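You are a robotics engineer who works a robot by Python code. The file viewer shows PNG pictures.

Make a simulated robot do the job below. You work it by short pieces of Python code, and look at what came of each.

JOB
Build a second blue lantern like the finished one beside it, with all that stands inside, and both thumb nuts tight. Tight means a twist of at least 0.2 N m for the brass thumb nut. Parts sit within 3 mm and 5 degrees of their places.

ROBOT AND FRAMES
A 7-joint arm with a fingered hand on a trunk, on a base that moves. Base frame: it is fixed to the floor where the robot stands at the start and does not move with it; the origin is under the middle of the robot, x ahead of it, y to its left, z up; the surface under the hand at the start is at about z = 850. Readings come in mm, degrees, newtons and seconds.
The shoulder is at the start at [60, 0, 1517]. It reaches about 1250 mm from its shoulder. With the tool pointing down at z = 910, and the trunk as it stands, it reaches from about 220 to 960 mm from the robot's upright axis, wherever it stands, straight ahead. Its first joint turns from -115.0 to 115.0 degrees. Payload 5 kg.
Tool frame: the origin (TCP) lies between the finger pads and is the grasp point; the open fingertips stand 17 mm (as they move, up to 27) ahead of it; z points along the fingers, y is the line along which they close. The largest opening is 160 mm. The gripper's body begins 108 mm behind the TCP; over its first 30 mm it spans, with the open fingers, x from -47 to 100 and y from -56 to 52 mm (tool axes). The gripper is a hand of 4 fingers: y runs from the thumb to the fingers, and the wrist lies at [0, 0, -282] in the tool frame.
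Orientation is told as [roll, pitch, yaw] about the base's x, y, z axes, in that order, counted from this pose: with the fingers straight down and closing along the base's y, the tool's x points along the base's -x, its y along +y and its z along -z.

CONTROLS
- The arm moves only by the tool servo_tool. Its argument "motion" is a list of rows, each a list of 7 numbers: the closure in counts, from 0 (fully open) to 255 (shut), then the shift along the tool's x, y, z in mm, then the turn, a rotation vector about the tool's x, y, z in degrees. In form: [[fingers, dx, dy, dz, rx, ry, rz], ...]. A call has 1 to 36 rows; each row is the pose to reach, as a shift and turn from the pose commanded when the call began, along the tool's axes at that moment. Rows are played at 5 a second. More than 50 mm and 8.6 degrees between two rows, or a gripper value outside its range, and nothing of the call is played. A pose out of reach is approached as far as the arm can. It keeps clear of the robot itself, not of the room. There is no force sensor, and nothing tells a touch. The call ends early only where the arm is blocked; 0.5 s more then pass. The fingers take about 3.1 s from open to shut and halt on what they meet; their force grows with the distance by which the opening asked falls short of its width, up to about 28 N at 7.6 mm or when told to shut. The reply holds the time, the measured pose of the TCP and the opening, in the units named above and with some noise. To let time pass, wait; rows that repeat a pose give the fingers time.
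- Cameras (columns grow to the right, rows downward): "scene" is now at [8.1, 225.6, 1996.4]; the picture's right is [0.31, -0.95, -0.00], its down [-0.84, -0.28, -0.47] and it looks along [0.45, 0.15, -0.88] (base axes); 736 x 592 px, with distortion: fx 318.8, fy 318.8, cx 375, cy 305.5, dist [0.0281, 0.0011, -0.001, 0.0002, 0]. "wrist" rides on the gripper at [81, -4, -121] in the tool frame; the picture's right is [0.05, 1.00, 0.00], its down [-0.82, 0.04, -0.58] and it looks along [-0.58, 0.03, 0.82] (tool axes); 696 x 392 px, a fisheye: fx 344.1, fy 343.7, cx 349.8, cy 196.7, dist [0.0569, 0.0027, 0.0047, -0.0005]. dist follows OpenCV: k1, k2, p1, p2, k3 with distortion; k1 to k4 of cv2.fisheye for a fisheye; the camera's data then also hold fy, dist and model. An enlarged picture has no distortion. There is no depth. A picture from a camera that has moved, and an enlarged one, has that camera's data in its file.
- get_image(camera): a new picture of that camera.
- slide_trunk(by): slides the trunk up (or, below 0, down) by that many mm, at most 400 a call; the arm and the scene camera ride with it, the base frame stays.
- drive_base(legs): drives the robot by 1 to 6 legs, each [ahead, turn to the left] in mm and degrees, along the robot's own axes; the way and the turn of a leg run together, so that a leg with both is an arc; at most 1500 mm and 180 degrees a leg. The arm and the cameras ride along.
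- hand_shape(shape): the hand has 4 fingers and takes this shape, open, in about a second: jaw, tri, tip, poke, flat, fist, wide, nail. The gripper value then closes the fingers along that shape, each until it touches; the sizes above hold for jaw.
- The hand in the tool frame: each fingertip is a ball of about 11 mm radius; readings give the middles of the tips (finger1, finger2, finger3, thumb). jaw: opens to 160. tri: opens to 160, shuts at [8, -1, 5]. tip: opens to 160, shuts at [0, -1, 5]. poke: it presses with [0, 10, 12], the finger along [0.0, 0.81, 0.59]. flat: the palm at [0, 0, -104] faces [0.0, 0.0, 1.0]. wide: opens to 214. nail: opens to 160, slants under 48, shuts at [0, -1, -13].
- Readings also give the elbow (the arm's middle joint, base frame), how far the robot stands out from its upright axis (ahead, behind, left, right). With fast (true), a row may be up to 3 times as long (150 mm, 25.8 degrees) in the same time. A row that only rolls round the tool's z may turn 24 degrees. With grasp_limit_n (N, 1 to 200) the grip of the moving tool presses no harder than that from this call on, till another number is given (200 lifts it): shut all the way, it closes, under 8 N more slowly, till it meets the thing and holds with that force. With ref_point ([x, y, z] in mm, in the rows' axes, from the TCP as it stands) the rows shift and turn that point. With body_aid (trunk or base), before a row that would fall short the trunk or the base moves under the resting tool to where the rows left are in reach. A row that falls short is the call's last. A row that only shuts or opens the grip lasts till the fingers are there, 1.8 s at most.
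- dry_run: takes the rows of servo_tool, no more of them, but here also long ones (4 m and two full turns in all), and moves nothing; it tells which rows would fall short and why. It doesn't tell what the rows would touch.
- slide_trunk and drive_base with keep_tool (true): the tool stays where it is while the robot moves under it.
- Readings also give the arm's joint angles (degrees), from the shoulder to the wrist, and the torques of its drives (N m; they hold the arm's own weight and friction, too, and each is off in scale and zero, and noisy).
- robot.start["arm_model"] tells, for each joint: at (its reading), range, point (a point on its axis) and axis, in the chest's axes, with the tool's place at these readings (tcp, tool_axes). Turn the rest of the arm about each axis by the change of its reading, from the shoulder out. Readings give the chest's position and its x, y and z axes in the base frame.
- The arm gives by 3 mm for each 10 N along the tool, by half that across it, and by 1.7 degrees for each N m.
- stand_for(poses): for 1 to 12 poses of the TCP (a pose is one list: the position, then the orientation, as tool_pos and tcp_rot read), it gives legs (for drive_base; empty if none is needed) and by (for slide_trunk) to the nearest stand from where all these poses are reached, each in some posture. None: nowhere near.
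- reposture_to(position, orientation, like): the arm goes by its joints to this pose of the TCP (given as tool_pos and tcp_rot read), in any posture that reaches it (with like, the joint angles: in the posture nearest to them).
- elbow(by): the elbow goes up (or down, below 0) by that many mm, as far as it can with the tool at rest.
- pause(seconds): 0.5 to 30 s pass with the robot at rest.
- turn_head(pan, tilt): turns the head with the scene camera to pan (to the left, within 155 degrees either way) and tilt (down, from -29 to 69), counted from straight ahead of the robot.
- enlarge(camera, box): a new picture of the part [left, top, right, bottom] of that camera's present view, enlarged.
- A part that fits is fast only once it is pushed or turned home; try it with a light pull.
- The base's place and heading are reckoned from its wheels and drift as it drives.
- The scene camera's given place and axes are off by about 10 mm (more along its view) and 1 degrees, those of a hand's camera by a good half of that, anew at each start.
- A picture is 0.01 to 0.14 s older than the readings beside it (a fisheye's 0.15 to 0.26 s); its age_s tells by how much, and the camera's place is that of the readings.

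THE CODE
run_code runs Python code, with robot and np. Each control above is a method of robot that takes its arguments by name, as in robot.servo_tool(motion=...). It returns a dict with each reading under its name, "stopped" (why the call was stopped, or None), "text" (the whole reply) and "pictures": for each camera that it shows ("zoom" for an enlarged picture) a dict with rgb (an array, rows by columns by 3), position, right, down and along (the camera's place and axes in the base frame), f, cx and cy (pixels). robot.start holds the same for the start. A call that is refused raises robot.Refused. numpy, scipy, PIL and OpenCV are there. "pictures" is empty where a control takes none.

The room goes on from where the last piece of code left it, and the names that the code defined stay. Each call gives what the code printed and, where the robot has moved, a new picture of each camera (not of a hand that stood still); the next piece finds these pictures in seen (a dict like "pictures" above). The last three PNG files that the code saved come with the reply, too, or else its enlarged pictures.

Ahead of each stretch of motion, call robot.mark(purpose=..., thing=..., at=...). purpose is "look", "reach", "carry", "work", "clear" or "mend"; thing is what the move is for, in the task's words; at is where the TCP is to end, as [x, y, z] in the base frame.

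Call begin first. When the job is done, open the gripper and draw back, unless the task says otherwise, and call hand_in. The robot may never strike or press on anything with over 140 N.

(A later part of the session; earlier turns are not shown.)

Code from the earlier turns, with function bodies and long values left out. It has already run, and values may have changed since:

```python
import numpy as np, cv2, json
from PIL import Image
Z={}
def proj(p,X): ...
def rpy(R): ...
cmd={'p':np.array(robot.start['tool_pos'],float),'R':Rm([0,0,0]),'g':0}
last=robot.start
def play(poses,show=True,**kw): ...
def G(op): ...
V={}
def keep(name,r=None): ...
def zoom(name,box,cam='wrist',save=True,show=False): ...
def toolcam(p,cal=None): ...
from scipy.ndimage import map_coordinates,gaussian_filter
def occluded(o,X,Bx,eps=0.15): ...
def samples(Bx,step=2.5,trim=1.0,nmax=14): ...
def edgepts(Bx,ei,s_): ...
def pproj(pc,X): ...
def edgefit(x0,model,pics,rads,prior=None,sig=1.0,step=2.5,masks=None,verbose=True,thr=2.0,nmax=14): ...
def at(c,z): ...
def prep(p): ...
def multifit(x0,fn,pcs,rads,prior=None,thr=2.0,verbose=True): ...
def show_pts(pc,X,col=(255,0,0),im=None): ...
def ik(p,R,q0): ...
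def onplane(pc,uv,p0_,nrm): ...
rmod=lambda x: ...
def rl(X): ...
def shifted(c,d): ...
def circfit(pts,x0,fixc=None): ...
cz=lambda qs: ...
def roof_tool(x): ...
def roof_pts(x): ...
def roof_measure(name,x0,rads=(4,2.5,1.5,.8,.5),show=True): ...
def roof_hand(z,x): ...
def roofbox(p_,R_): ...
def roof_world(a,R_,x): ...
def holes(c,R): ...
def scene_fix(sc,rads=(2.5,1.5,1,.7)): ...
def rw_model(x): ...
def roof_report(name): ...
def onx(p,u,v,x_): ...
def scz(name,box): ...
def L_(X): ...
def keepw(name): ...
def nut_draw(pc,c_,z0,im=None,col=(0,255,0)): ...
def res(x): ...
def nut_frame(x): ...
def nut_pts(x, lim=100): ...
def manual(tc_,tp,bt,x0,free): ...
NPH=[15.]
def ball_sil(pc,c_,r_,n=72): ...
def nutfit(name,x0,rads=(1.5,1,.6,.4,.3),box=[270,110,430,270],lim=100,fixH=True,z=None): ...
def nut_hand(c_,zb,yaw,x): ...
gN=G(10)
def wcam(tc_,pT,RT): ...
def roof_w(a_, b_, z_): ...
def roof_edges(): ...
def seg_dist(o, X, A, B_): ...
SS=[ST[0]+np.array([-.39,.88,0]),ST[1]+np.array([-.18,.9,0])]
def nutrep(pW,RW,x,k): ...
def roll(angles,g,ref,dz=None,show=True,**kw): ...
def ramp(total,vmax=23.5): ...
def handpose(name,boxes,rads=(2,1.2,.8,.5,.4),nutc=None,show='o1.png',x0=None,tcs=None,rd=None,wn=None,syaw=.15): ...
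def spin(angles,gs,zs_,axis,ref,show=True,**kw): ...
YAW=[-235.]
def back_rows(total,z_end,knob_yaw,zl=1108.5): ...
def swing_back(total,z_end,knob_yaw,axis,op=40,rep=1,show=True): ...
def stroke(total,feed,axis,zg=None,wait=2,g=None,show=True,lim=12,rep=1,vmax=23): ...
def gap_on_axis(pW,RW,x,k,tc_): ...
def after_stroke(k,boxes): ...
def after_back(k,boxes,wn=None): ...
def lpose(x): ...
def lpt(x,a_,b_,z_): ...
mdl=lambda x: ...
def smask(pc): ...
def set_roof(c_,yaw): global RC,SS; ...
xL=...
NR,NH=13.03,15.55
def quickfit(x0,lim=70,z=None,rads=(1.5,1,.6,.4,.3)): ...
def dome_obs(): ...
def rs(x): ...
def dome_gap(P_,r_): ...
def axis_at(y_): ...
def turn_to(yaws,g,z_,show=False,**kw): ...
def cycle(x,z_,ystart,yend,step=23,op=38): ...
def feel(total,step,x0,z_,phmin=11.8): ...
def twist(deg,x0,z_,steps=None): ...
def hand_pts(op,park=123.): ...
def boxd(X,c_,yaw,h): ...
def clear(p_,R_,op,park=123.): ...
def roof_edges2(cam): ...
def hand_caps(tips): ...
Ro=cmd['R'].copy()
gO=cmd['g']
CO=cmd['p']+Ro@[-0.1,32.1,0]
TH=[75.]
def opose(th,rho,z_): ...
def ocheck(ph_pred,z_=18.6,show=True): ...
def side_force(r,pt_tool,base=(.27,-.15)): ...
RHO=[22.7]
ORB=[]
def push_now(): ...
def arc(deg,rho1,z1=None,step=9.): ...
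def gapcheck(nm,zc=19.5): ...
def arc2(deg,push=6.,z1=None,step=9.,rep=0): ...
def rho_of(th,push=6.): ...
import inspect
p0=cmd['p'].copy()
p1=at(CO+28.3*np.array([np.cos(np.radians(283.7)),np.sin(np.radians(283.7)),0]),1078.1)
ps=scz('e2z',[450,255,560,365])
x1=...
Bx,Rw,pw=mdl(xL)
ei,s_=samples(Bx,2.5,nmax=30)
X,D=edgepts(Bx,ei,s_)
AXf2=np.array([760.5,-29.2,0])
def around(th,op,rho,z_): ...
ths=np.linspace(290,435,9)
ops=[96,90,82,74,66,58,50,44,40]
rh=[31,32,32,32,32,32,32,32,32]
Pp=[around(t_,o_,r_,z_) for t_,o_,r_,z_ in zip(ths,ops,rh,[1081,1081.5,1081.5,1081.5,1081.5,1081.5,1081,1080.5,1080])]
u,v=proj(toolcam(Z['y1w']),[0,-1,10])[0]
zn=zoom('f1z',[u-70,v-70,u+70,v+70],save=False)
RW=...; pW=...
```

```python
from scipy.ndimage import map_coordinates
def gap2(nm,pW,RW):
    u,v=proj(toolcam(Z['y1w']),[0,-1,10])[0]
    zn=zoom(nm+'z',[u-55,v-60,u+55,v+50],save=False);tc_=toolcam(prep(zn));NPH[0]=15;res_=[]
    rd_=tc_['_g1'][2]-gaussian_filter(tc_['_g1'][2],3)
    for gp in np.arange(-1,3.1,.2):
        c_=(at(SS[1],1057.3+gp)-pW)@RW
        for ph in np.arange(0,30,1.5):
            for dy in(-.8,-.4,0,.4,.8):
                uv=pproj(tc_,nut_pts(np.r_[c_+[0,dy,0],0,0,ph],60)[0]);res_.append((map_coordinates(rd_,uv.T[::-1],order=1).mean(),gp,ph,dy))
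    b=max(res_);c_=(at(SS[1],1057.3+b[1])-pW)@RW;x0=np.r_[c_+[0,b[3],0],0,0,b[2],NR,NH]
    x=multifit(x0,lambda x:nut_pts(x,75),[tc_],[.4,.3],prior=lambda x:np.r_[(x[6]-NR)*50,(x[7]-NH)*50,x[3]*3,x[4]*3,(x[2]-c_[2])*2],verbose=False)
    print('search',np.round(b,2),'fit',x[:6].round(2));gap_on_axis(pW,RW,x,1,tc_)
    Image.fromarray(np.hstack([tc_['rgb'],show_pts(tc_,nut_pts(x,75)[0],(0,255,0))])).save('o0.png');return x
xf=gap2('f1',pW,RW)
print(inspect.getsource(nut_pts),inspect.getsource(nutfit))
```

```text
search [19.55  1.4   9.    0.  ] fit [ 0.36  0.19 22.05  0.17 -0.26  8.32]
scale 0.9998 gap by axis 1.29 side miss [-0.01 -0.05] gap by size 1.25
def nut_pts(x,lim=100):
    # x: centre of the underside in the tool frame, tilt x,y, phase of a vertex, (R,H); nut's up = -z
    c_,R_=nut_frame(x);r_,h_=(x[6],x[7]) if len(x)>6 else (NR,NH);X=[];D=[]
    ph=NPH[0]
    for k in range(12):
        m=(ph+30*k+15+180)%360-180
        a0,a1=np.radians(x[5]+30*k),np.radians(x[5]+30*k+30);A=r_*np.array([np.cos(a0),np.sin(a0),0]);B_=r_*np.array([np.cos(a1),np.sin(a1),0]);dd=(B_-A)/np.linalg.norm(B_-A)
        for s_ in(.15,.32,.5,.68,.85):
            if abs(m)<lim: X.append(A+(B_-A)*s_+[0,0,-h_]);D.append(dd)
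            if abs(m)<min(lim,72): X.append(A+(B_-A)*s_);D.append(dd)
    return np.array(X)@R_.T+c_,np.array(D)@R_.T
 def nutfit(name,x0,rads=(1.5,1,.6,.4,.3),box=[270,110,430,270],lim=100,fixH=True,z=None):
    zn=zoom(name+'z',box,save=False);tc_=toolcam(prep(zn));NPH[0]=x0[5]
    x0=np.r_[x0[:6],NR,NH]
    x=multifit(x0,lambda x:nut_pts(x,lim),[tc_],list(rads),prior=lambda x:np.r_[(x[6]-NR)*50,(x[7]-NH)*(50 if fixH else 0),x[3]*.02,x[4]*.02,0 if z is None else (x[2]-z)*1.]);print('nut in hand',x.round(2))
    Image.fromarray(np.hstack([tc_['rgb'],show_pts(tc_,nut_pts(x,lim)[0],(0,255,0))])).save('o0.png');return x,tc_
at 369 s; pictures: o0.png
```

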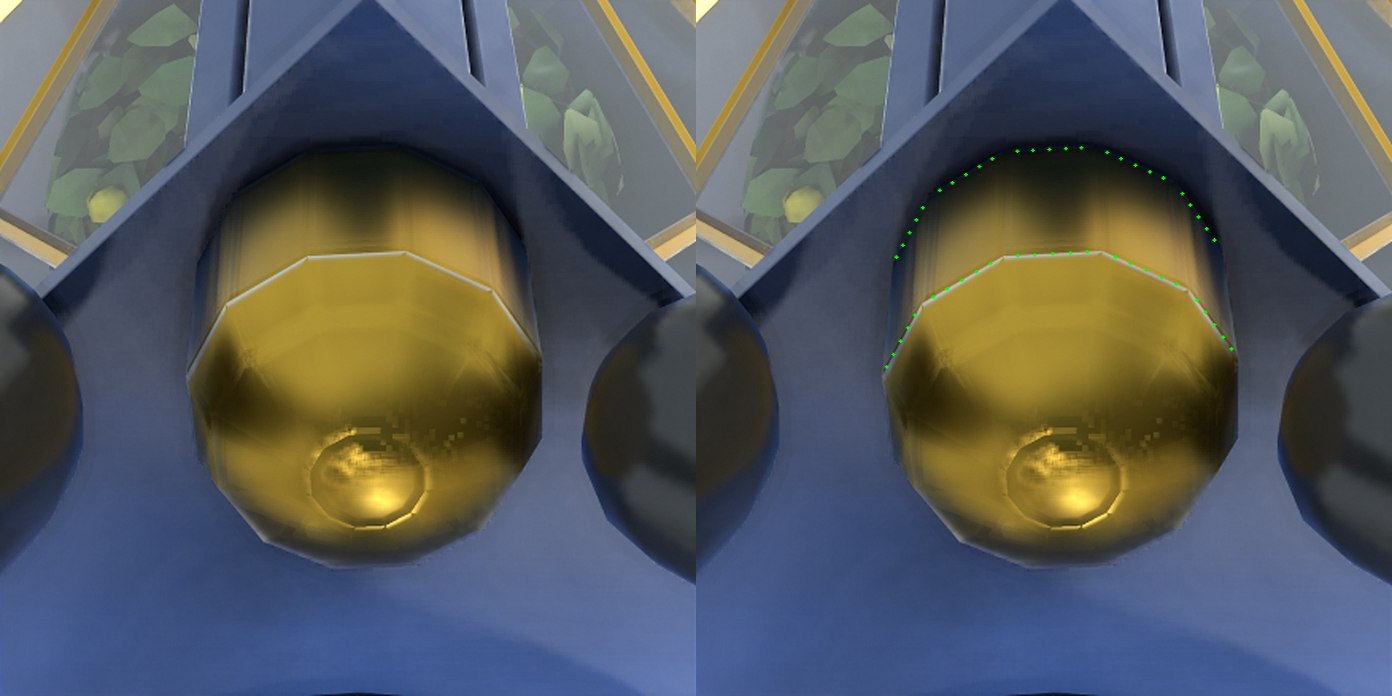

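```python
ks=[k for k in Z if Z[k].get('cam')=='wrist']
for k in ks[-95:]:
    p=Z[k];print(k,p['rd'].get('time'),p['cp'].round(1),round(float(rpy(p['cR'])[2]),1),round(p['f']),p['rd'].get('opening'))
print(np.round(ORB,1))
```

```text
t8q None [ 590.6   -3.7 1077.4] 110.0 1264 None
t8r0 None [ 590.6   -3.7 1077.4] 110.0 391 None
t8r1 None [ 590.6   -3.7 1077.4] 110.0 820 None
t9z None [ 579.7   12.7 1078.8] 105.4 1449 None
t9r0 None [ 580.3   12.6 1079.3] 125.0 391 None
t9r1 None [ 580.3   12.6 1079.3] 125.0 884 None
t9r2 None [ 580.3   12.6 1079.3] 125.0 1661 None
u1z None [ 578.8   14.4 1078.8] 133.4 1449 None
u2z None [ 579.2   13.8 1078.8] 123.4 1449 None
t10z None [ 574.7   15.4 1079. ] -163.4 1449 None
t10r0 None [ 574.7   15.4 1079. ] -163.4 410 None
t10r1 None [ 574.7   15.4 1079. ] -163.4 1242 None
t11z None [ 573.4   13.4 1079.2] -163.4 1449 None
t12z None [ 575.4   14.3 1079.2] 173.9 1449 None
t13z None [ 577.4   14.5 1079.2] 151.1 1449 None
t14z None [ 579.    14.1 1079.2] 128.4 1449 None
t15z None [ 579.7   12.7 1079.2] 105.6 1449 None
t16z None [ 573.4   13.4 1079.2] -163.8 1449 None
t17z None [ 575.5   14.3 1079.2] 173.7 1449 None
t18z None [ 577.4   14.5 1079.2] 151.1 1449 None
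t19z None [ 579.    14.1 1079.2] 128.6 1449 None
t20z None [ 579.7   12.7 1079.2] 106.0 1449 None
t21z None [ 573.3   13.4 1079.2] -162.6 1449 None
t22z None [ 575.4   14.3 1079.2] 174.5 1449 None
t23z None [ 577.4   14.5 1079.2] 151.7 1449 None
t24z None [ 579.    14.1 1079.2] 128.8 1449 None
t25z None [ 579.7   12.7 1079.2] 106.0 1449 None
t26z None [ 573.3   13.4 1079.2] -162.6 1449 None
t27z None [ 575.4   14.3 1079.2] 174.5 1449 None
t28z None [ 577.4   14.5 1079.2] 151.7 1449 None
t29z None [ 579.    14.1 1079.2] 128.8 1449 None
t30z None [ 579.    14.1 1079.2] 128.8 1449 None
t31z None [ 574.9    9.7 1078.8] 178.0 1449 None
t31r0 None [ 574.9    9.7 1078.8] 178.0 392 None
t31r1 None [ 574.9    9.7 1078.8] 178.0 1242 None
t32z None [ 575.5    9.6 1077.9] 178.0 1449 None
t33z None [ 575.5    9.6 1077.9] 178.0 1449 None
t34z None [ 575.5   10.  1077.9] 166.0 1449 None
t35r0 None [ 575.5   10.  1077.9] 166.0 341 None
t35r1 None [ 575.5   10.  1077.9] 166.0 962 None
x1z None [ 726.7 -166.8  903.5] -110.0 1427 None
x2z None [ 725.5 -164.5  869.2] -112.0 1449 None
x3z None [ 725.5 -164.5  889.2] -112.0 1449 None
x4z None [ 762.3  -25.7 1129.1] 177.0 1449 None
x4r0 None [ 762.3  -25.7 1129.1] 177.0 620 None
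x4r1 None [ 762.3  -25.7 1129.1] 177.0 1425 None
x4r2 None [ 762.3  -25.7 1129.1] 177.0 2596 None
x4r3 None [ 762.3  -25.7 1129.1] 177.0 2596 None
x5z None [ 761.3  -28.1 1095.1] 177.0 1449 None
x5r0 None [ 761.3  -28.1 1095.1] 177.0 554 None
x5r1 None [ 761.3  -28.1 1095.1] 177.0 1425 None
x5r2 None [ 761.3  -28.1 1095.1] 177.0 2596 None
x6z None [ 761.1  -28.6 1088.6] 177.0 1449 None
x7z None [ 761.1  -28.6 1080.9] 177.0 1449 None
x7r0 None [ 761.1  -28.6 1080.9] 177.0 554 None
x7r1 None [ 761.1  -28.6 1080.9] 177.0 1425 None
x7r2 None [ 761.1  -28.6 1080.9] 177.0 2596 None
x8z None [ 761.1  -29.  1079.6] 138.0 1449 None
x8r0 None [ 761.1  -29.  1079.6] 138.0 554 None
x8r1 None [ 761.1  -29.  1079.6] 138.0 1425 None
x8r2 None [ 761.1  -29.  1079.6] 138.0 2596 None
y1z None [ 753.1  -57.4 1080. ] 165.0 1618 None
y1r0 None [ 753.1  -57.4 1080. ] 165.0 552 None
y1r1 None [ 753.1  -57.4 1080. ] 165.0 1251 None
t36z None [ 750.9  -65.2 1079.3] 165.0 1586 None
t37z None [ 753.7  -66.1 1079.3] 165.0 1590 None
t38z None [ 758.5  -68.7 1079.3] 165.0 1593 None
t39z None [ 759.9  -71.5 1079.3] 165.0 1586 None
t40z None [ 761.6  -73.2 1079.3] 165.0 1580 None
t41z None [ 763.7  -76.  1079.3] 165.0 1567 None
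y2z None [ 750.   -68.6 1079.3] 165.0 1570 None
y2r0 None [ 750.   -68.6 1079.3] 165.0 552 None
y2r1 None [ 750.   -68.6 1079.3] 165.0 1251 None
y3z None [ 750.1  -68.3 1078.7] 165.0 1570 None
y3r0 None [ 750.1  -68.3 1078.7] 165.0 552 None
y3r1 None [ 750.1  -68.3 1078.7] 165.0 1251 None
y4z None [ 726.7  -93.2 1078.4] 165.0 1345 None
y4r0 None [ 726.7  -93.2 1078.4] 165.0 552 None
y4r1 None [ 726.7  -93.2 1078.4] 165.0 1251 None
y5z None [ 750.   -68.7 1078.3] 165.0 1570 None
y5r0 None [ 750.   -68.7 1078.3] 165.0 552 None
y5r1 None [ 750.   -68.7 1078.3] 165.0 1251 None
y6z None [ 752.9  -69.1 1078.3] 165.0 1578 None
y6r0 None [ 752.9  -69.1 1078.3] 165.0 552 None
y6r1 None [ 752.9  -69.1 1078.3] 165.0 1251 None
y7z None [ 755.7  -70.  1078.3] 165.0 1582 None
y7r0 None [ 755.7  -70.  1078.3] 165.0 552 None
y7r1 None [ 755.7  -70.  1078.3] 165.0 1251 None
e1w None [ 739.4 -108.3 1078.1] 165.0 493 None
e1a None [ 739.4 -108.3 1078.1] 165.0 528 None
e1hr0 None [ 739.4 -108.3 1078.1] 165.0 528 None
e2hr0 None [ 751.4 -115.9 1080.1] 165.0 528 None
f1z None [ 760.2  -30.2 1080. ] 165.0 2134 None
f1hr0 None [ 760.2  -30.2 1080. ] 165.0 552 None
f1hr1 None [ 760.2  -30.2 1080. ] 165.0 1276 None
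[[    3.     23.1     5.8     1.9]
 [  -33.     23.3     3.4     0.5]
 [  -69.     22.6     3.8     2.9]
 [ -105.     22.1     3.      2.3]
 [ -141.     21.2     5.4     3.2]
 [ -177.     21.3     3.      1.8]
 [ -213.     20.5     2.7     2.5]
 [ -249.     20.5     2.8     2. ]
 [ -285.     20.5     6.      2.3]
 [ -375.     22.6     4.8     1.6]
 [ -465.     20.8     4.      2.8]
 [ -555.     18.8     4.5     1.8]
 [ -645.     20.8     4.5     2.7]
 [ -765.     22.      4.4     1.1]
 [ -885.     18.7     9.2     1.8]
 [-1005.     20.4     5.6     3.7]
 [-1013.     20.9     6.      4.5]
 [-1021.     21.4     7.2     3.6]
 [-1185.     20.6    -0.1    18.8]]
at 369 s; pictures: none, as the robot has not moved
```

```python
def gap3(zname,rnames,vname,k,nutc,wn=None,show='o0.png',ph0=None):
    rd=V[vname]['r'];tcs=[toolcam(prep(Z[n])) for n in rnames]
    pW,RW,_=handpose('tmp',None,rads=(3,2,1.2,.8,.5,.4,.3),nutc=[nutc],x0=np.array([1.5,-.5,-1.,0,0,.3]),syaw=.4,wn=wn,show=None,tcs=tcs,rd=rd)
    tc_=toolcam(prep(Z[zname]));NPH[0]=15;res_=[]
    rd_=tc_['_g1'][2]-gaussian_filter(tc_['_g1'][2],3)
    for gp in np.arange(-1,6.1,.2):
        c_=(at(SS[k],1057.3+gp)-pW)@RW
        for ph in np.arange(0,30,1.5):
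            for dy in(-1.2,-.8,-.4,0,.4,.8,1.2):
                uv=pproj(tc_,nut_pts(np.r_[c_+[0,dy,0],0,0,ph],60)[0]);res_.append((map_coordinates(rd_,uv.T[::-1],order=1).mean(),gp,ph,dy))
    b=max(res_);c_=(at(SS[k],1057.3+b[1])-pW)@RW;x0=np.r_[c_+[0,b[3],0],0,0,b[2],NR,NH]
    x=multifit(x0,lambda x:nut_pts(x,75),[tc_],[.4,.3],prior=lambda x:np.r_[(x[6]-NR)*50,(x[7]-NH)*50,x[3]*3,x[4]*3,(x[2]-c_[2])*2],verbose=False)
    print(zname,'search',np.round(b,2),'fit',x[:6].round(2));gap_on_axis(pW,RW,x,k,tc_)
    if show: Image.fromarray(np.hstack([tc_['rgb'],show_pts(tc_,nut_pts(x,75)[0],(0,255,0))])).save(show)
    return x
print([k for k in V][-25:])
gap3('t34z',['t35r0','t35r1'],'t34',0,[0,0,20],show='o1.png')
gap3('t31z',['t31r0','t31r1'],'t31',0,[0,0,20],show='o2.png')
for n in ['y1','y2','y3','y5','y6','y7']:
    d=Ro.T@(CO-V[n]['cp'])+[0,-62,0]
    gap3(n+'z',[n+'r0',n+'r1'],n,1,[d[0],d[1],19.5],wn=[SS[0]],show='o0.png')
```

```text
['t35', 'x1', 'x2', 'x3', 'x4', 'x5', 'x6', 'x7', 'x8', 'y1', 't36', 't37', 't38', 't39', 't40', 't41', 'y2', 'y3', 'y4', 'y5', 'y6', 'y7', 'e1', 'e2', 'f1']
n 345 med mm 0.02
hand against the roof: shift [ 0.44 -0.94 -0.18  0.01  0.4   0.52] TCP [ 575.14    7.86 1077.52] [  0.18  -0.2  167.12]
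t34z search [ 8.45  3.8  10.5   0.8 ] fit [ 2.43 -0.38 16.68  0.1  -0.2  12.56]
scale 0.9983 gap by axis 3.77 side miss [-0.1  -0.76] gap by size 3.53
n 322 med mm 0.02
hand against the roof: shift [ 0.73 -0.85 -1.63  0.17 -0.04  0.19] TCP [ 575.53    6.95 1078.37] [  0.13  -0.06 178.19]
t31z search [ 9.48  4.   19.5   0.4 ] fit [ 2.11 -1.01 17.38 -0.04 -0.22 19.5 ]
scale 0.9982 gap by axis 3.93 side miss [ 0.03 -0.53] gap by size 3.69
n 628 med mm 0.04
hand against the roof: shift [ 0.69 -1.1  -0.79  0.02 -0.02  0.33] TCP [ 754.89  -58.7  1080.21] [ -0.02   0.01 165.33]
y1z search [20.65  5.   13.5   0.4 ] fit [  0.3  -29.94  18.04  -0.21   0.44  14.12]
scale 1.0031 gap by axis 4.46 side miss [-0.1  -0.17] gap by size 4.89
n 658 med mm 0.04
hand against the roof: shift [ 1.97 -0.55 -0.61 -0.16 -0.11  0.31] TCP [ 750.77  -66.35 1078.49] [ -0.08  -0.15 165.7 ]
y2z search [20.08  4.2   7.5   0.4 ] fit [  2.86 -38.21  16.94  -0.13   0.47   7.52]
scale 1.0061 gap by axis 3.47 side miss [-0.13 -0.19] gap by size 4.3
n 639 med mm 0.04
hand against the roof: shift [ 0.96  0.1  -1.49  0.04 -0.05  0.15] TCP [ 751.06  -66.4  1077.81] [ -0.05  -0.16 165.65]
y3z search [17.03  2.6   6.    0.4 ] fit [  2.48 -38.22  17.8   -0.08   0.48   7.  ]
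scale 1.0054 gap by axis 1.99 side miss [-0.13 -0.19] gap by size 2.73
n 650 med mm 0.04
hand against the roof: shift [ 1.28  0.14 -0.76 -0.06  0.01  0.23] TCP [ 749.88  -67.06 1077.34] [ -0.04  -0.19 165.73]
y5z search [17.39  1.4  12.    0.4 ] fit [  3.16 -39.4   18.82   0.27  -0.15  11.91]
scale 1.0005 gap by axis 1.17 side miss [-0.08 -0.11] gap by size 1.24
n 617 med mm 0.04
hand against the roof: shift [ 2.56 -0.51 -0.87 -0.21  0.1   0.36] TCP [ 752.86  -66.21 1077.13] [  0.03  -0.25 165.76]
y6z search [17.32  1.   19.5   0.  ] fit [  0.63 -38.06  18.75   0.05  -0.2   20.13]
scale 1.0009 gap by axis 0.93 side miss [0.05 0.08] gap by size 1.06
n 589 med mm 0.05
hand against the roof: shift [ 2.25  0.19 -1.99 -0.12  0.06  0.39] TCP [ 756.35  -66.81 1077.51] [ -0.07  -0.23 165.69]
y7z search [14.35  0.8   7.5   0.  ] fit [ -2.95 -37.94  19.49   0.21  -0.07   7.27]
scale 1.0 gap by axis 0.76 side miss [0.15 0.22] gap by size 0.77
at 369 s; pictures: o1.png, o2.png, o0.png
```

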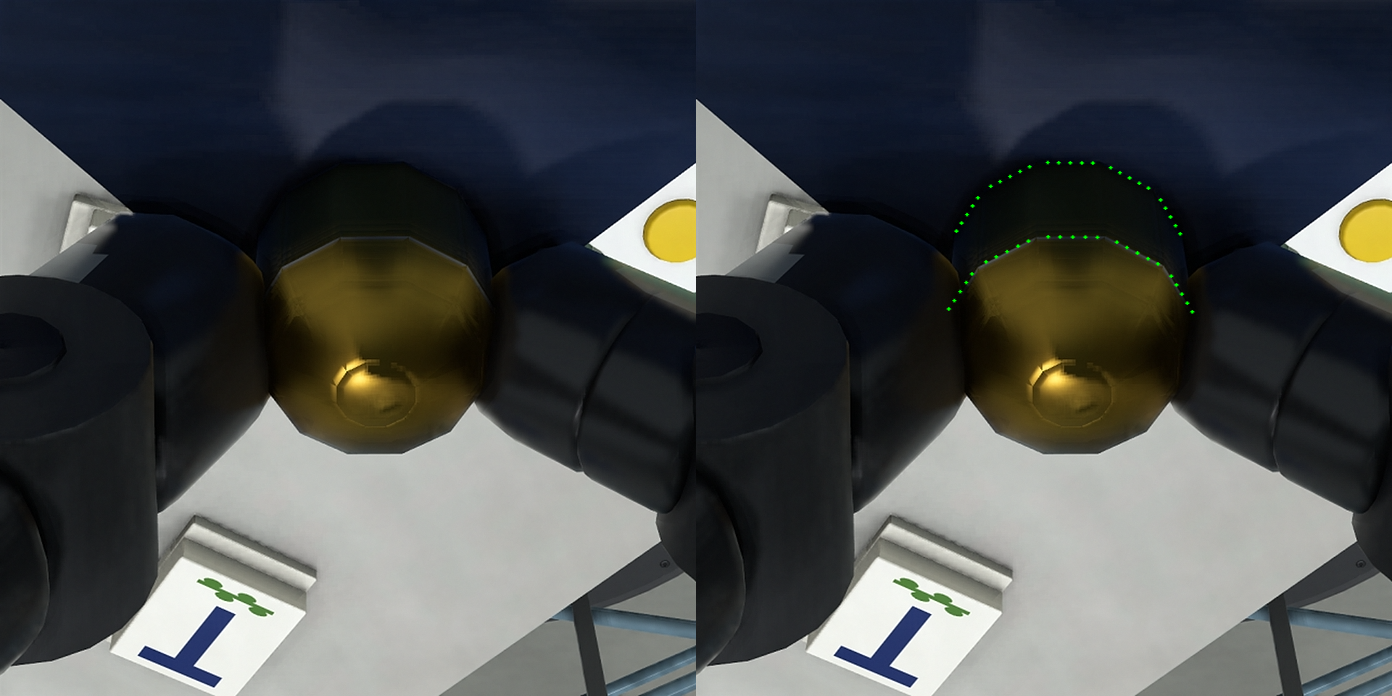

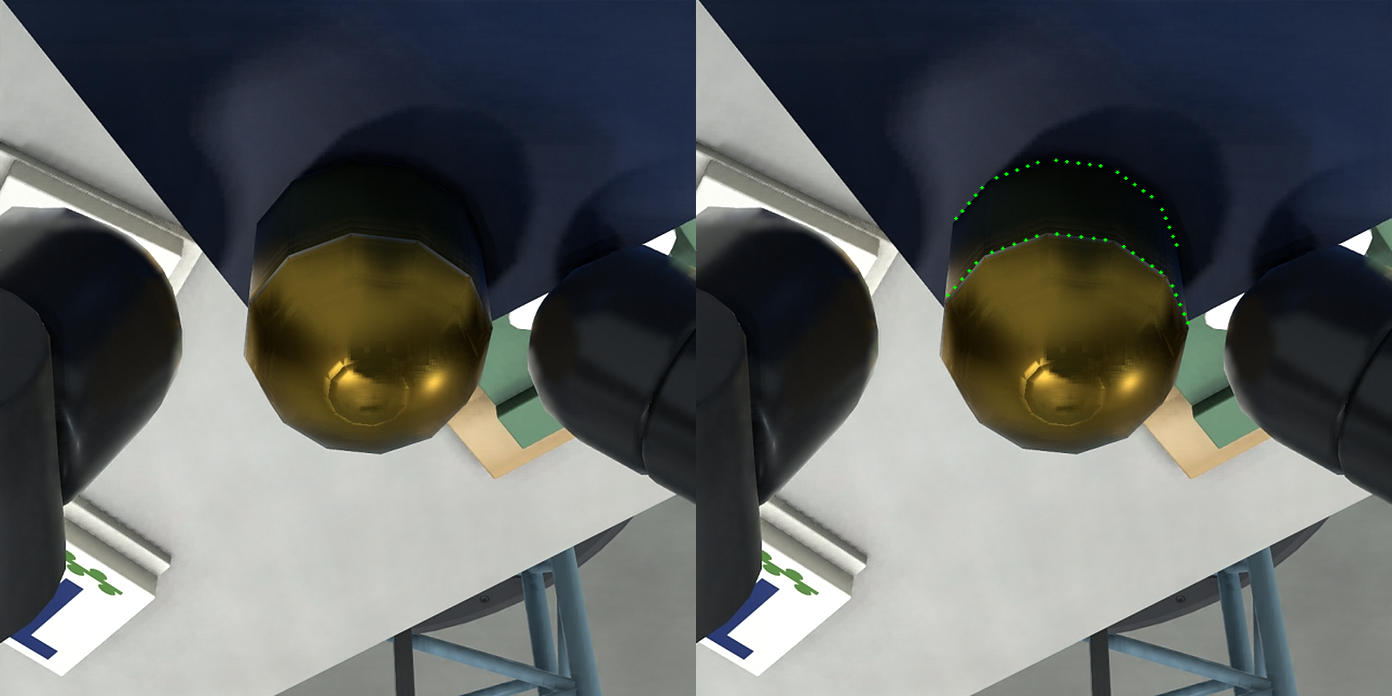

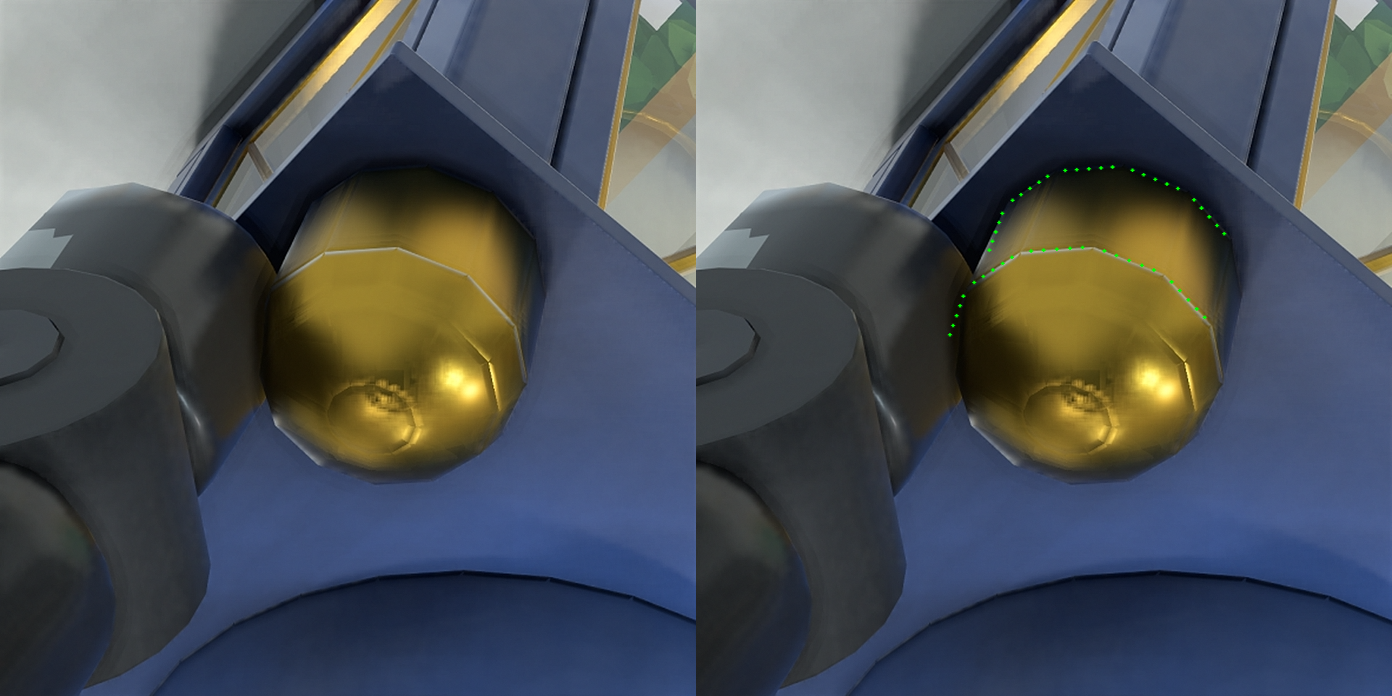

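```python
def nut_wire(c,gap,ph=0):
    a=np.radians(np.linspace(0,360,49));P=[]
    for h in (0,NH): P.append(np.c_[c[0]+NR*.98*np.cos(a),c[1]+NR*.98*np.sin(a),np.full(len(a),1057.3+gap+h)])
    return np.vstack(P)
def side_overlay(rname,vname,x0,sc=8,half=60):
    rd=V[vname]['r'];tcs=[toolcam(prep(Z[rname]))]
    pW,RW,wcs=handpose('tmp',None,rads=(3,2,1.2,.8,.5,.4),x0=np.array(x0),syaw=3,wn=[SS[0]],show=None,tcs=tcs,rd=rd)
    wc=wcs[0];u,v=pproj(wc,np.array([at(SS[0],1068)]))[0];u0,v0=int(u-half),int(v-half)
    im=np.array(Image.fromarray(wc['rgb']).crop((u0,v0,u0+2*half,v0+2*half)).resize((2*half*sc,2*half*sc),Image.BICUBIC))
    import cv2
    for gap,col in((0,(0,255,0)),(3.8,(255,0,0))):
        for q in (pproj(wc,nut_wire(SS[0],gap))-[u0,v0]+.5)*sc: cv2.circle(im,(int(q[0]),int(q[1])),2,col,-1)
    return im
a=side_overlay('e2hr0','e2',[2.2,1.8,-3.2,0,0,.3],sc=7,half=50);b=side_overlay('e1hr0','e1',[5.29,-3.66,-6.04,.55,.64,.46],sc=7,half=50)
Image.fromarray(np.hstack([a,b])).save('o0.png')
Image.fromarray(np.hstack([Z['t35r0']['rgb'],Z['t31r0']['rgb']])).save('o1.png')
```

```text
n 418 med mm 0.04
hand against the roof: shift [ 2.22  1.83 -3.18 -0.01  0.06  0.34] TCP [ 753.62 -115.87 1078.42] [ -0.08  -0.05 165.44]
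n 394 med mm 0.05
hand against the roof: shift [ 5.27 -3.69 -6.09  0.6   0.64  0.44] TCP [ 750.77 -115.59 1076.31] [ -0.98  -0.19 163.24]
at 369 s; pictures: o0.png, o1.png
```

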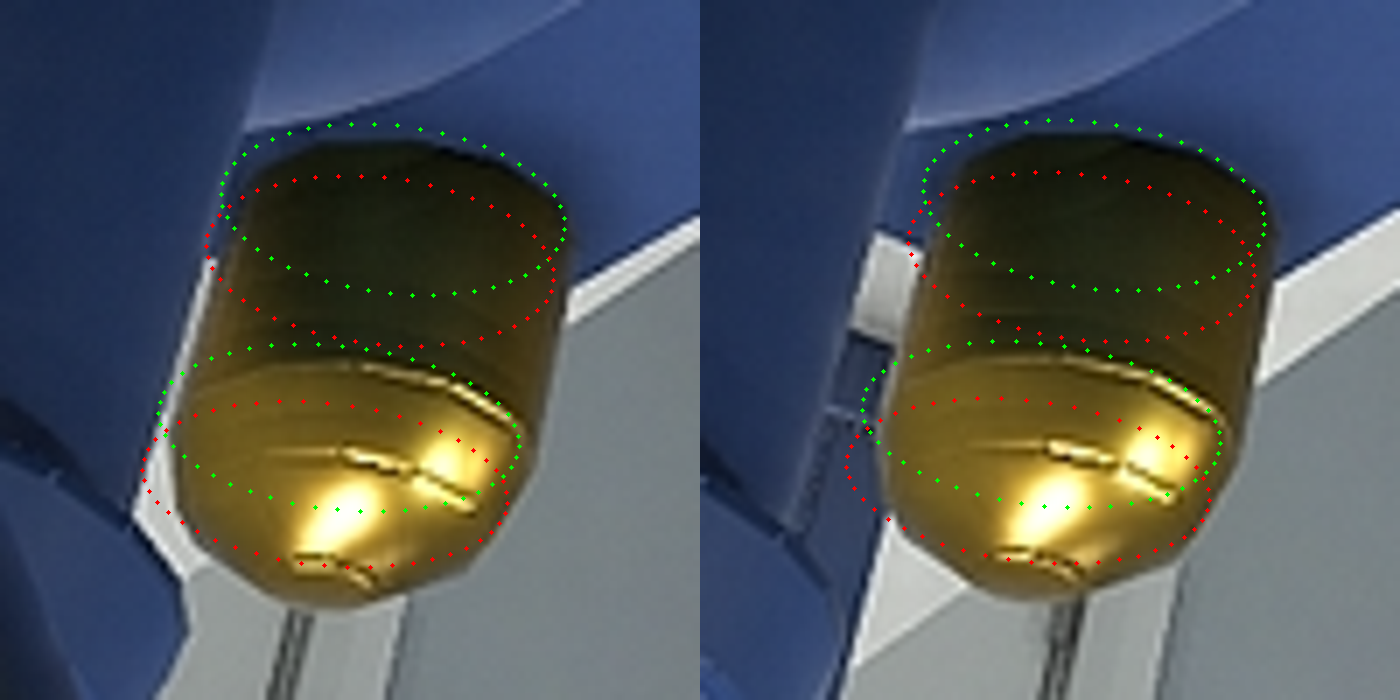

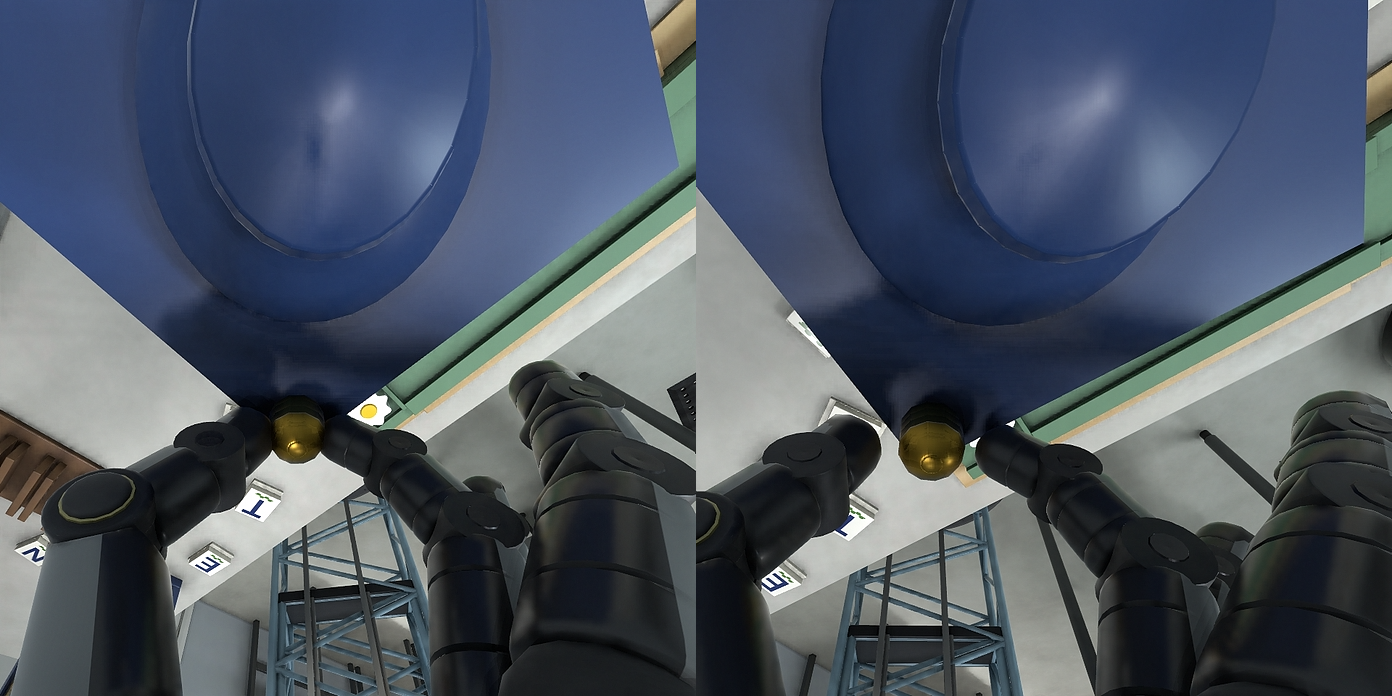

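```python
gap3('x7z',['x7r0','x7r1'],'x7',1,[0,0,20],wn=[SS[0]],show='o1.png')
gap3('x8z',['x8r0','x8r1'],'x8',1,[0,0,20],wn=[SS[0]],show='o2.png')
gap3('f1z',['f1hr0','f1hr1'],'f1',1,[0,0,20],wn=[SS[0]],show=None)
print(gN if 'gN' in globals() else None)
```

```text
n 329 med mm 0.02
hand against the roof: shift [ 1.56 -0.53 -1.47 -0.1  -0.01  0.19] TCP [ 762.36  -29.23 1080.63] [  1.2   -0.49 177.29]
x7z search [19.64  5.6  18.    0.4 ] fit [ 0.85  0.08 17.56  0.13  0.35 21.02]
scale 1.0045 gap by axis 5.15 side miss [ 0.02 -0.25] gap by size 5.77
n 580 med mm 0.04
hand against the roof: shift [ 1.13 -0.68 -2.54 -0.02  0.16  0.38] TCP [ 762.13  -29.18 1079.06] [  0.22  -0.11 138.48]
x8z search [27.09  4.6  16.5   0.  ] fit [ 0.7  -0.11 17.45  0.21  0.23 17.17]
scale 1.0008 gap by axis 4.2 side miss [-0.04 -0.06] gap by size 4.31
n 354 med mm 0.02
hand against the roof: shift [ 1.95 -0.86 -0.42  0.11 -0.07  0.23] TCP [ 762.95  -30.16 1080.98] [ -0.23   0.04 165.33]
f1z search [20.7  0.2  9.   0.8] fit [-0.38  0.37 23.42 -0.14 -0.23  8.33]
scale 1.0005 gap by axis 0.19 side miss [-0.14 -0.83] gap by size 0.25
239.0625
at 369 s; pictures: o1.png, o2.png
```

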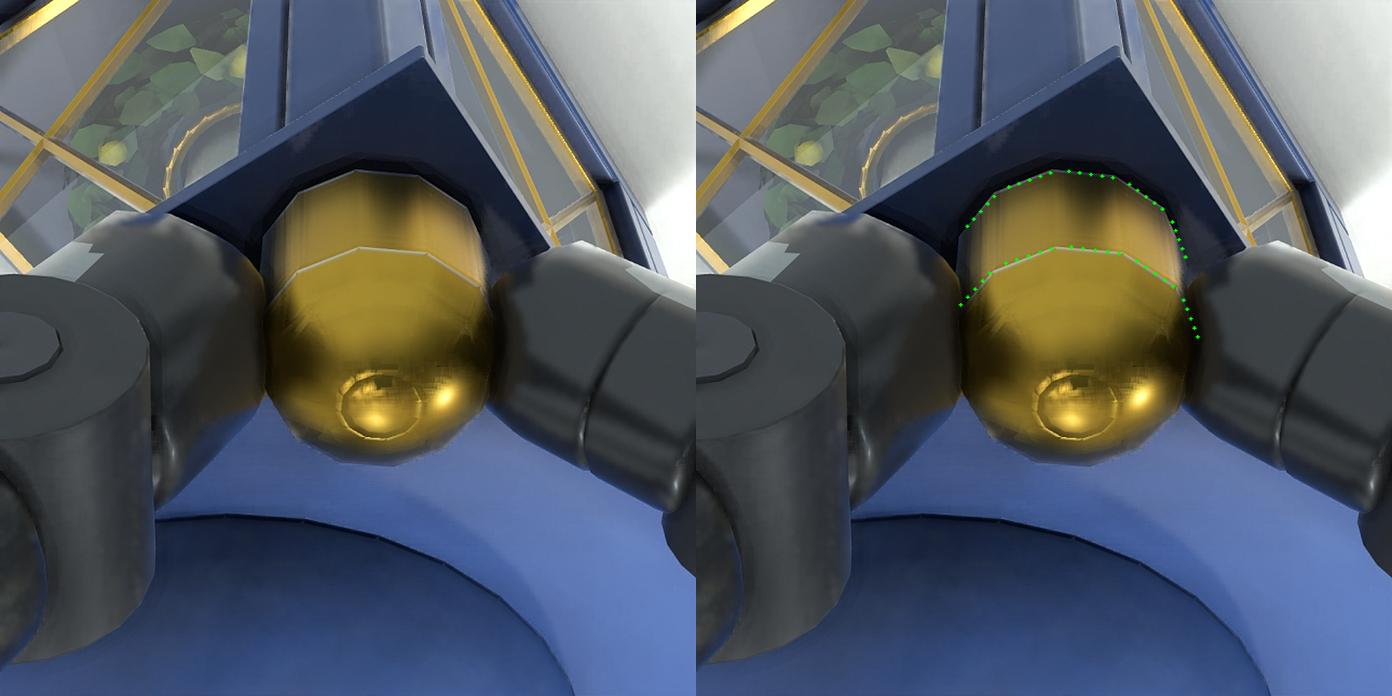

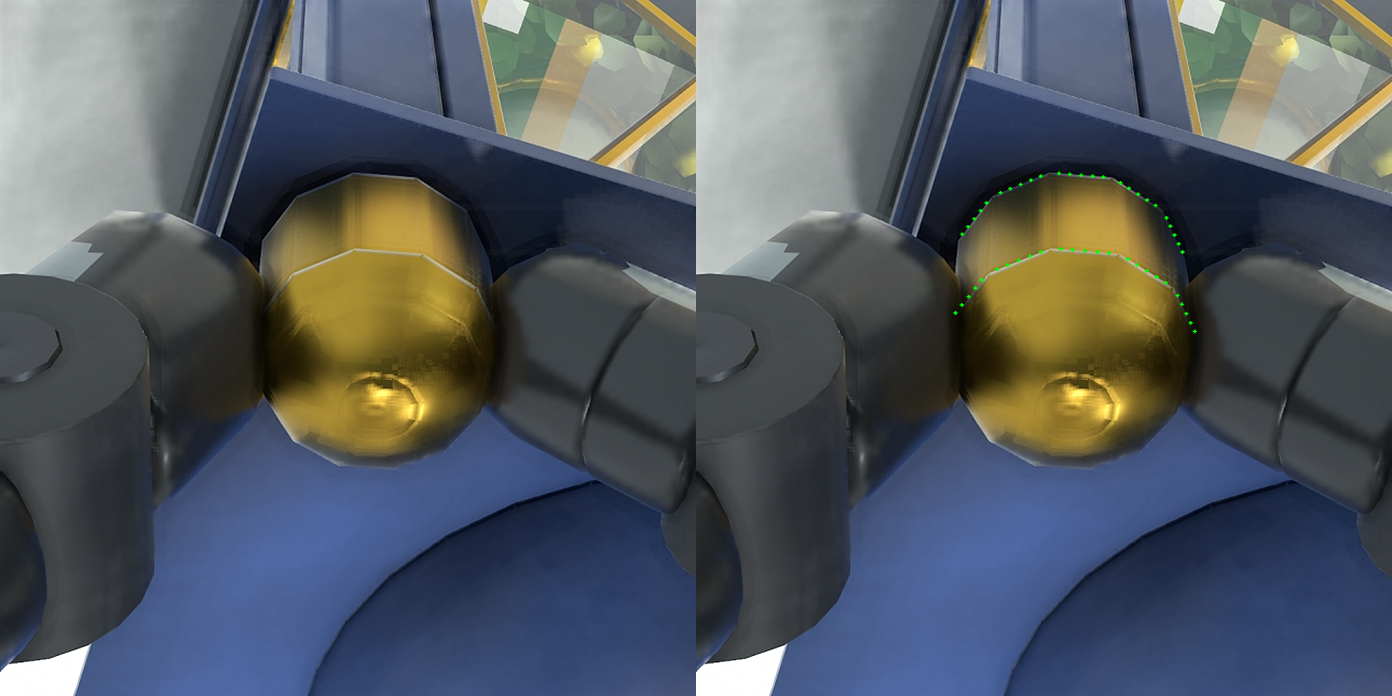

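```python
AXg=np.array([760.7,-29.8,1074.]);AXT=[(-180.,AXg.copy()),(-220.,AXg.copy())];CT=np.array([0,-1,5.]);YAW[0]=-195.
robot.mark(purpose="reach",thing="far brass thumb nut",at=[761,-29,1078])
turn_to([-191,-187,-184,-184,-184],[G(38),G(36),G(34),G(34),G(34)],[1079.3,1078.6,1078.2,1078.2,1078.2],show=True);keep('f2')
pW,RW,wcs=handpose('f2h',[[150,60,510,392],[260,100,440,280]],rads=(2,1.2,.8,.5,.4,.3),nutc=[[0,-1,20]],x0=np.array([1.5,-.5,-1.,0,0,.3]),syaw=.4,wn=[SS[0]],show='o1.png')
print('stud in tool',(at(SS[1],1057.3)-pW)@RW,'act-cmd',pW-cmd['p'])
xf=gap2('f2',pW,RW)
```

```text
t 370.8 stopped None pos [760.2, -31.7, 1078.6] nt [ 588.887  481.789 1078.6  ] rot [0.0, 0.0, 176.1] open 33.1
  cmd [ 760.63   -30.798 1078.2  ] [  0.   0. 176.] q [-23.1, 65.4, -37.0, 94.1, 56.6, 41.1, 50.8] 
  tau [-0.06, -39.35, -10.54, -6.49, 0.18, -0.13, -0.03] tips [[29.9, 114.9, -7.0], [-0.5, 28.3, 6.3], [-31.1, 124.7, -14.7], [-0.5, -30.4, 3.7]] elbow [501.7, 158.4, 1693.1] 496.0 chest 1515.5
n 374 med mm 0.02
hand against the roof: shift [ 2.44  1.   -0.75  0.04 -0.    0.41] TCP [ 762.64  -30.7  1077.85] [ -0.04   0.   176.51]
stud in tool [-0.076 -1.183 20.548] act-cmd [ 2.008  0.102 -0.352]
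search [20.5  1.2 19.5  0. ] fit [-0.1  -1.14 19.37  0.04 -0.27 19.46]
scale 0.9997 gap by axis 1.22 side miss [ 0.   -0.04] gap by size 1.17
at 371 s; pictures: scene, wrist, o1.png, o0.png
```

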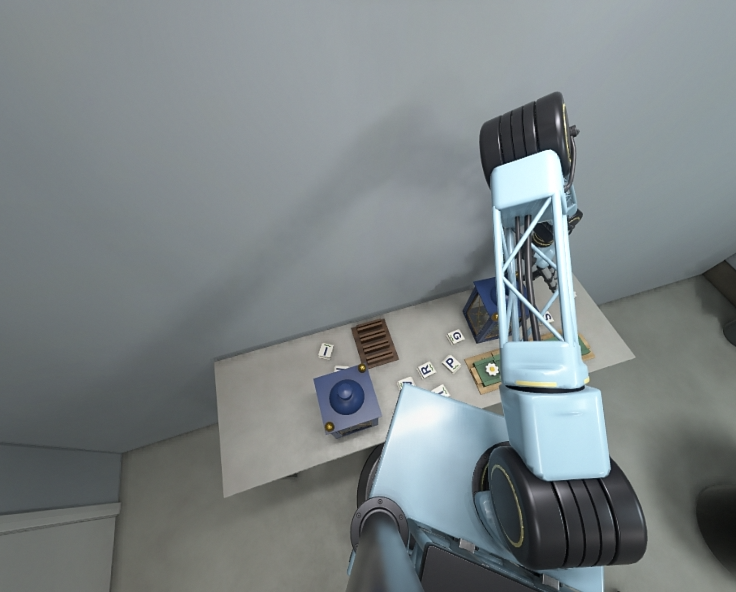

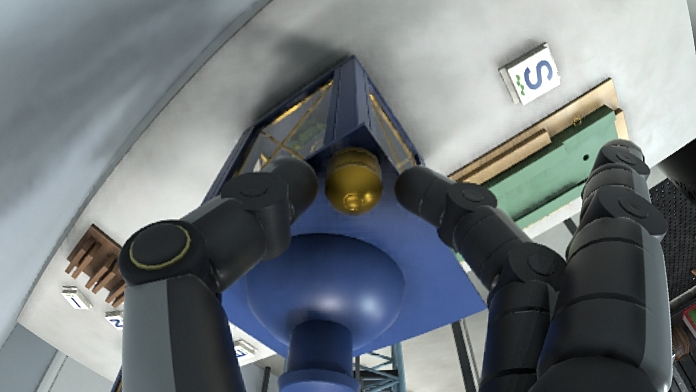

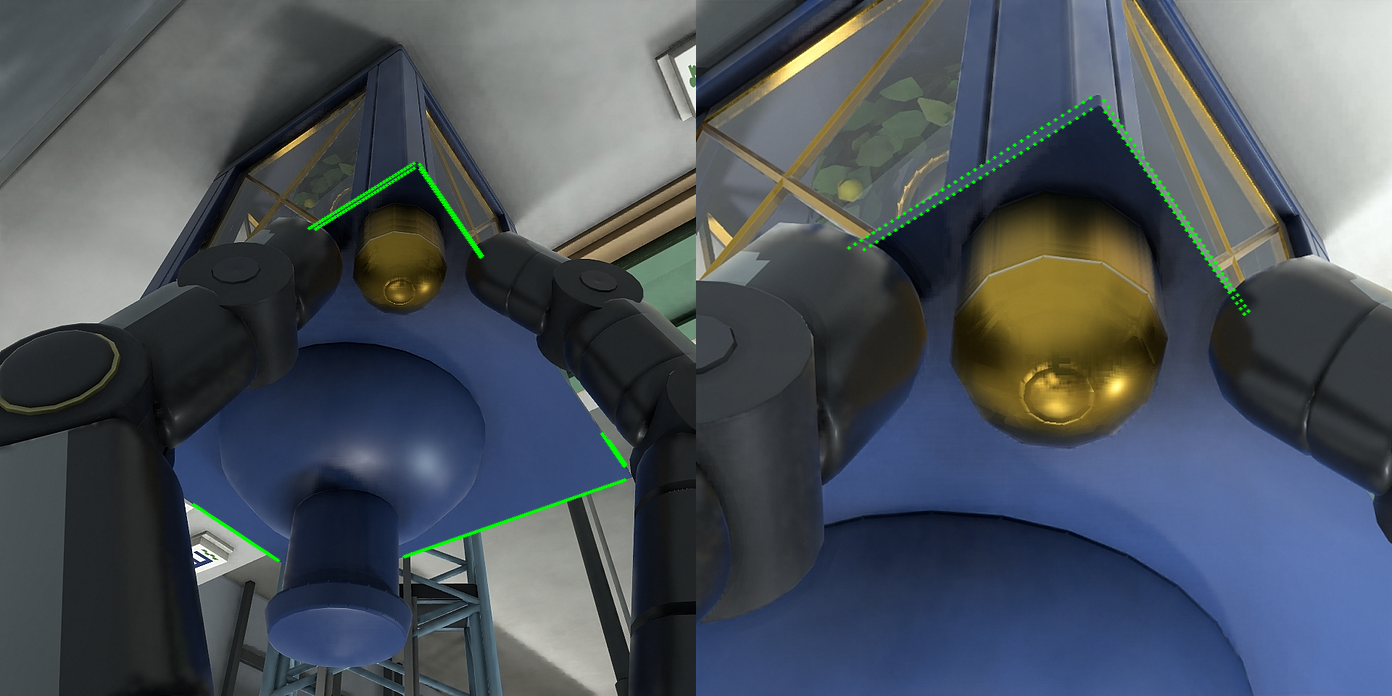

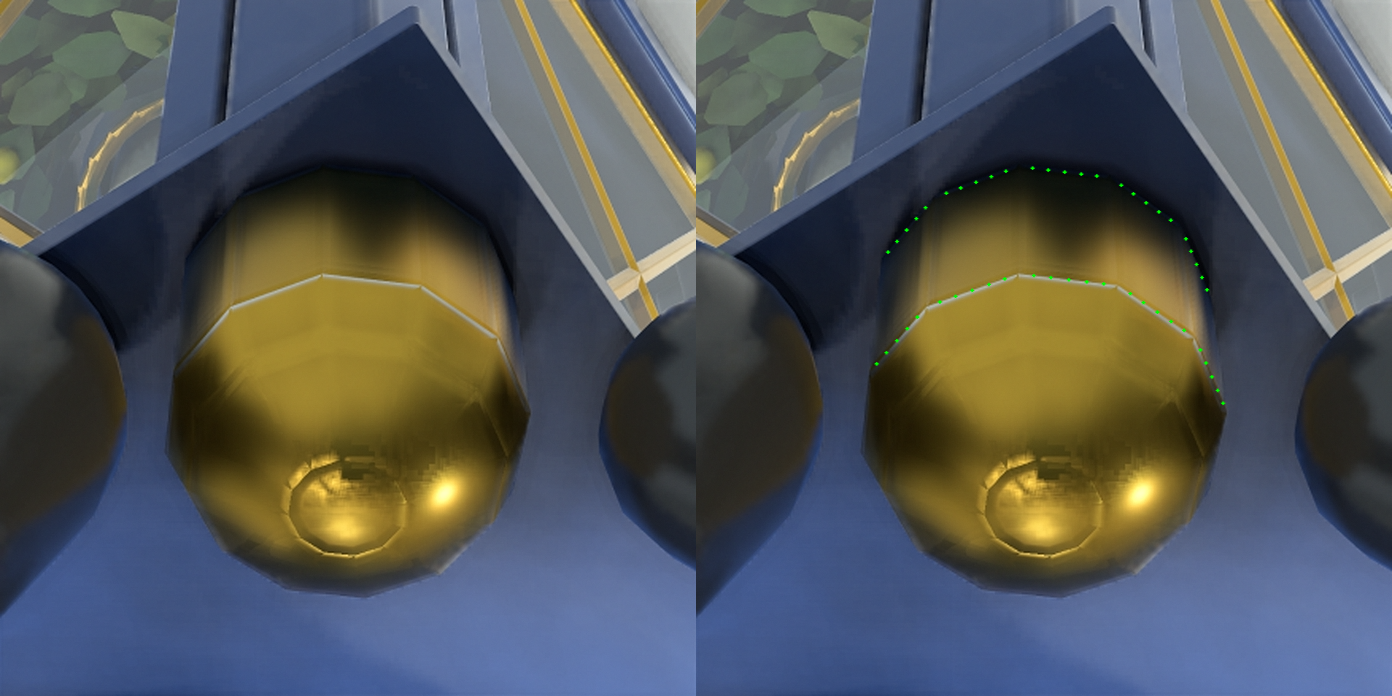

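```python
robot.mark(purpose="work",thing="far brass thumb nut",at=[761,-30,1078])
turn_to([-184,-184],[G(19),G(10)],1078.2,show=True,grasp_limit_n=200)
xa=quickfit(np.r_[xf[:3],0,0,xf[5]-1],rads=(1.5,1,.6,.4,.3))
print('force',side_force(last,np.array([0,-1,5.])))
```

```text
t 372.3 stopped None pos [757.6, -30.8, 1078.5] nt [ 587.348  479.509 1078.5  ] rot [-0.1, -0.1, 176.1] open 19.5
  cmd [ 760.63   -30.798 1078.2  ] [  0.   0. 176.] q [-23.1, 65.5, -36.9, 94.2, 56.7, 41.1, 50.8] 
  tau [0.95, -40.9, -12.94, -8.23, 0.2, -1.16, 0.1] tips [[29.9, 106.9, -1.3], [0.3, 16.2, 3.5], [-30.0, 105.4, -1.8], [0.4, -19.7, 3.5]] elbow [498.2, 160.5, 1692.1] 495.0 chest 1515.5
n 37 med mm 0.03
nut in hand [ 1.01 -0.68 18.56  0.13 -0.38 18.96 13.03 15.55]
force [ 2.309 -2.688]
at 372 s; pictures: scene, wrist, o0.png
```

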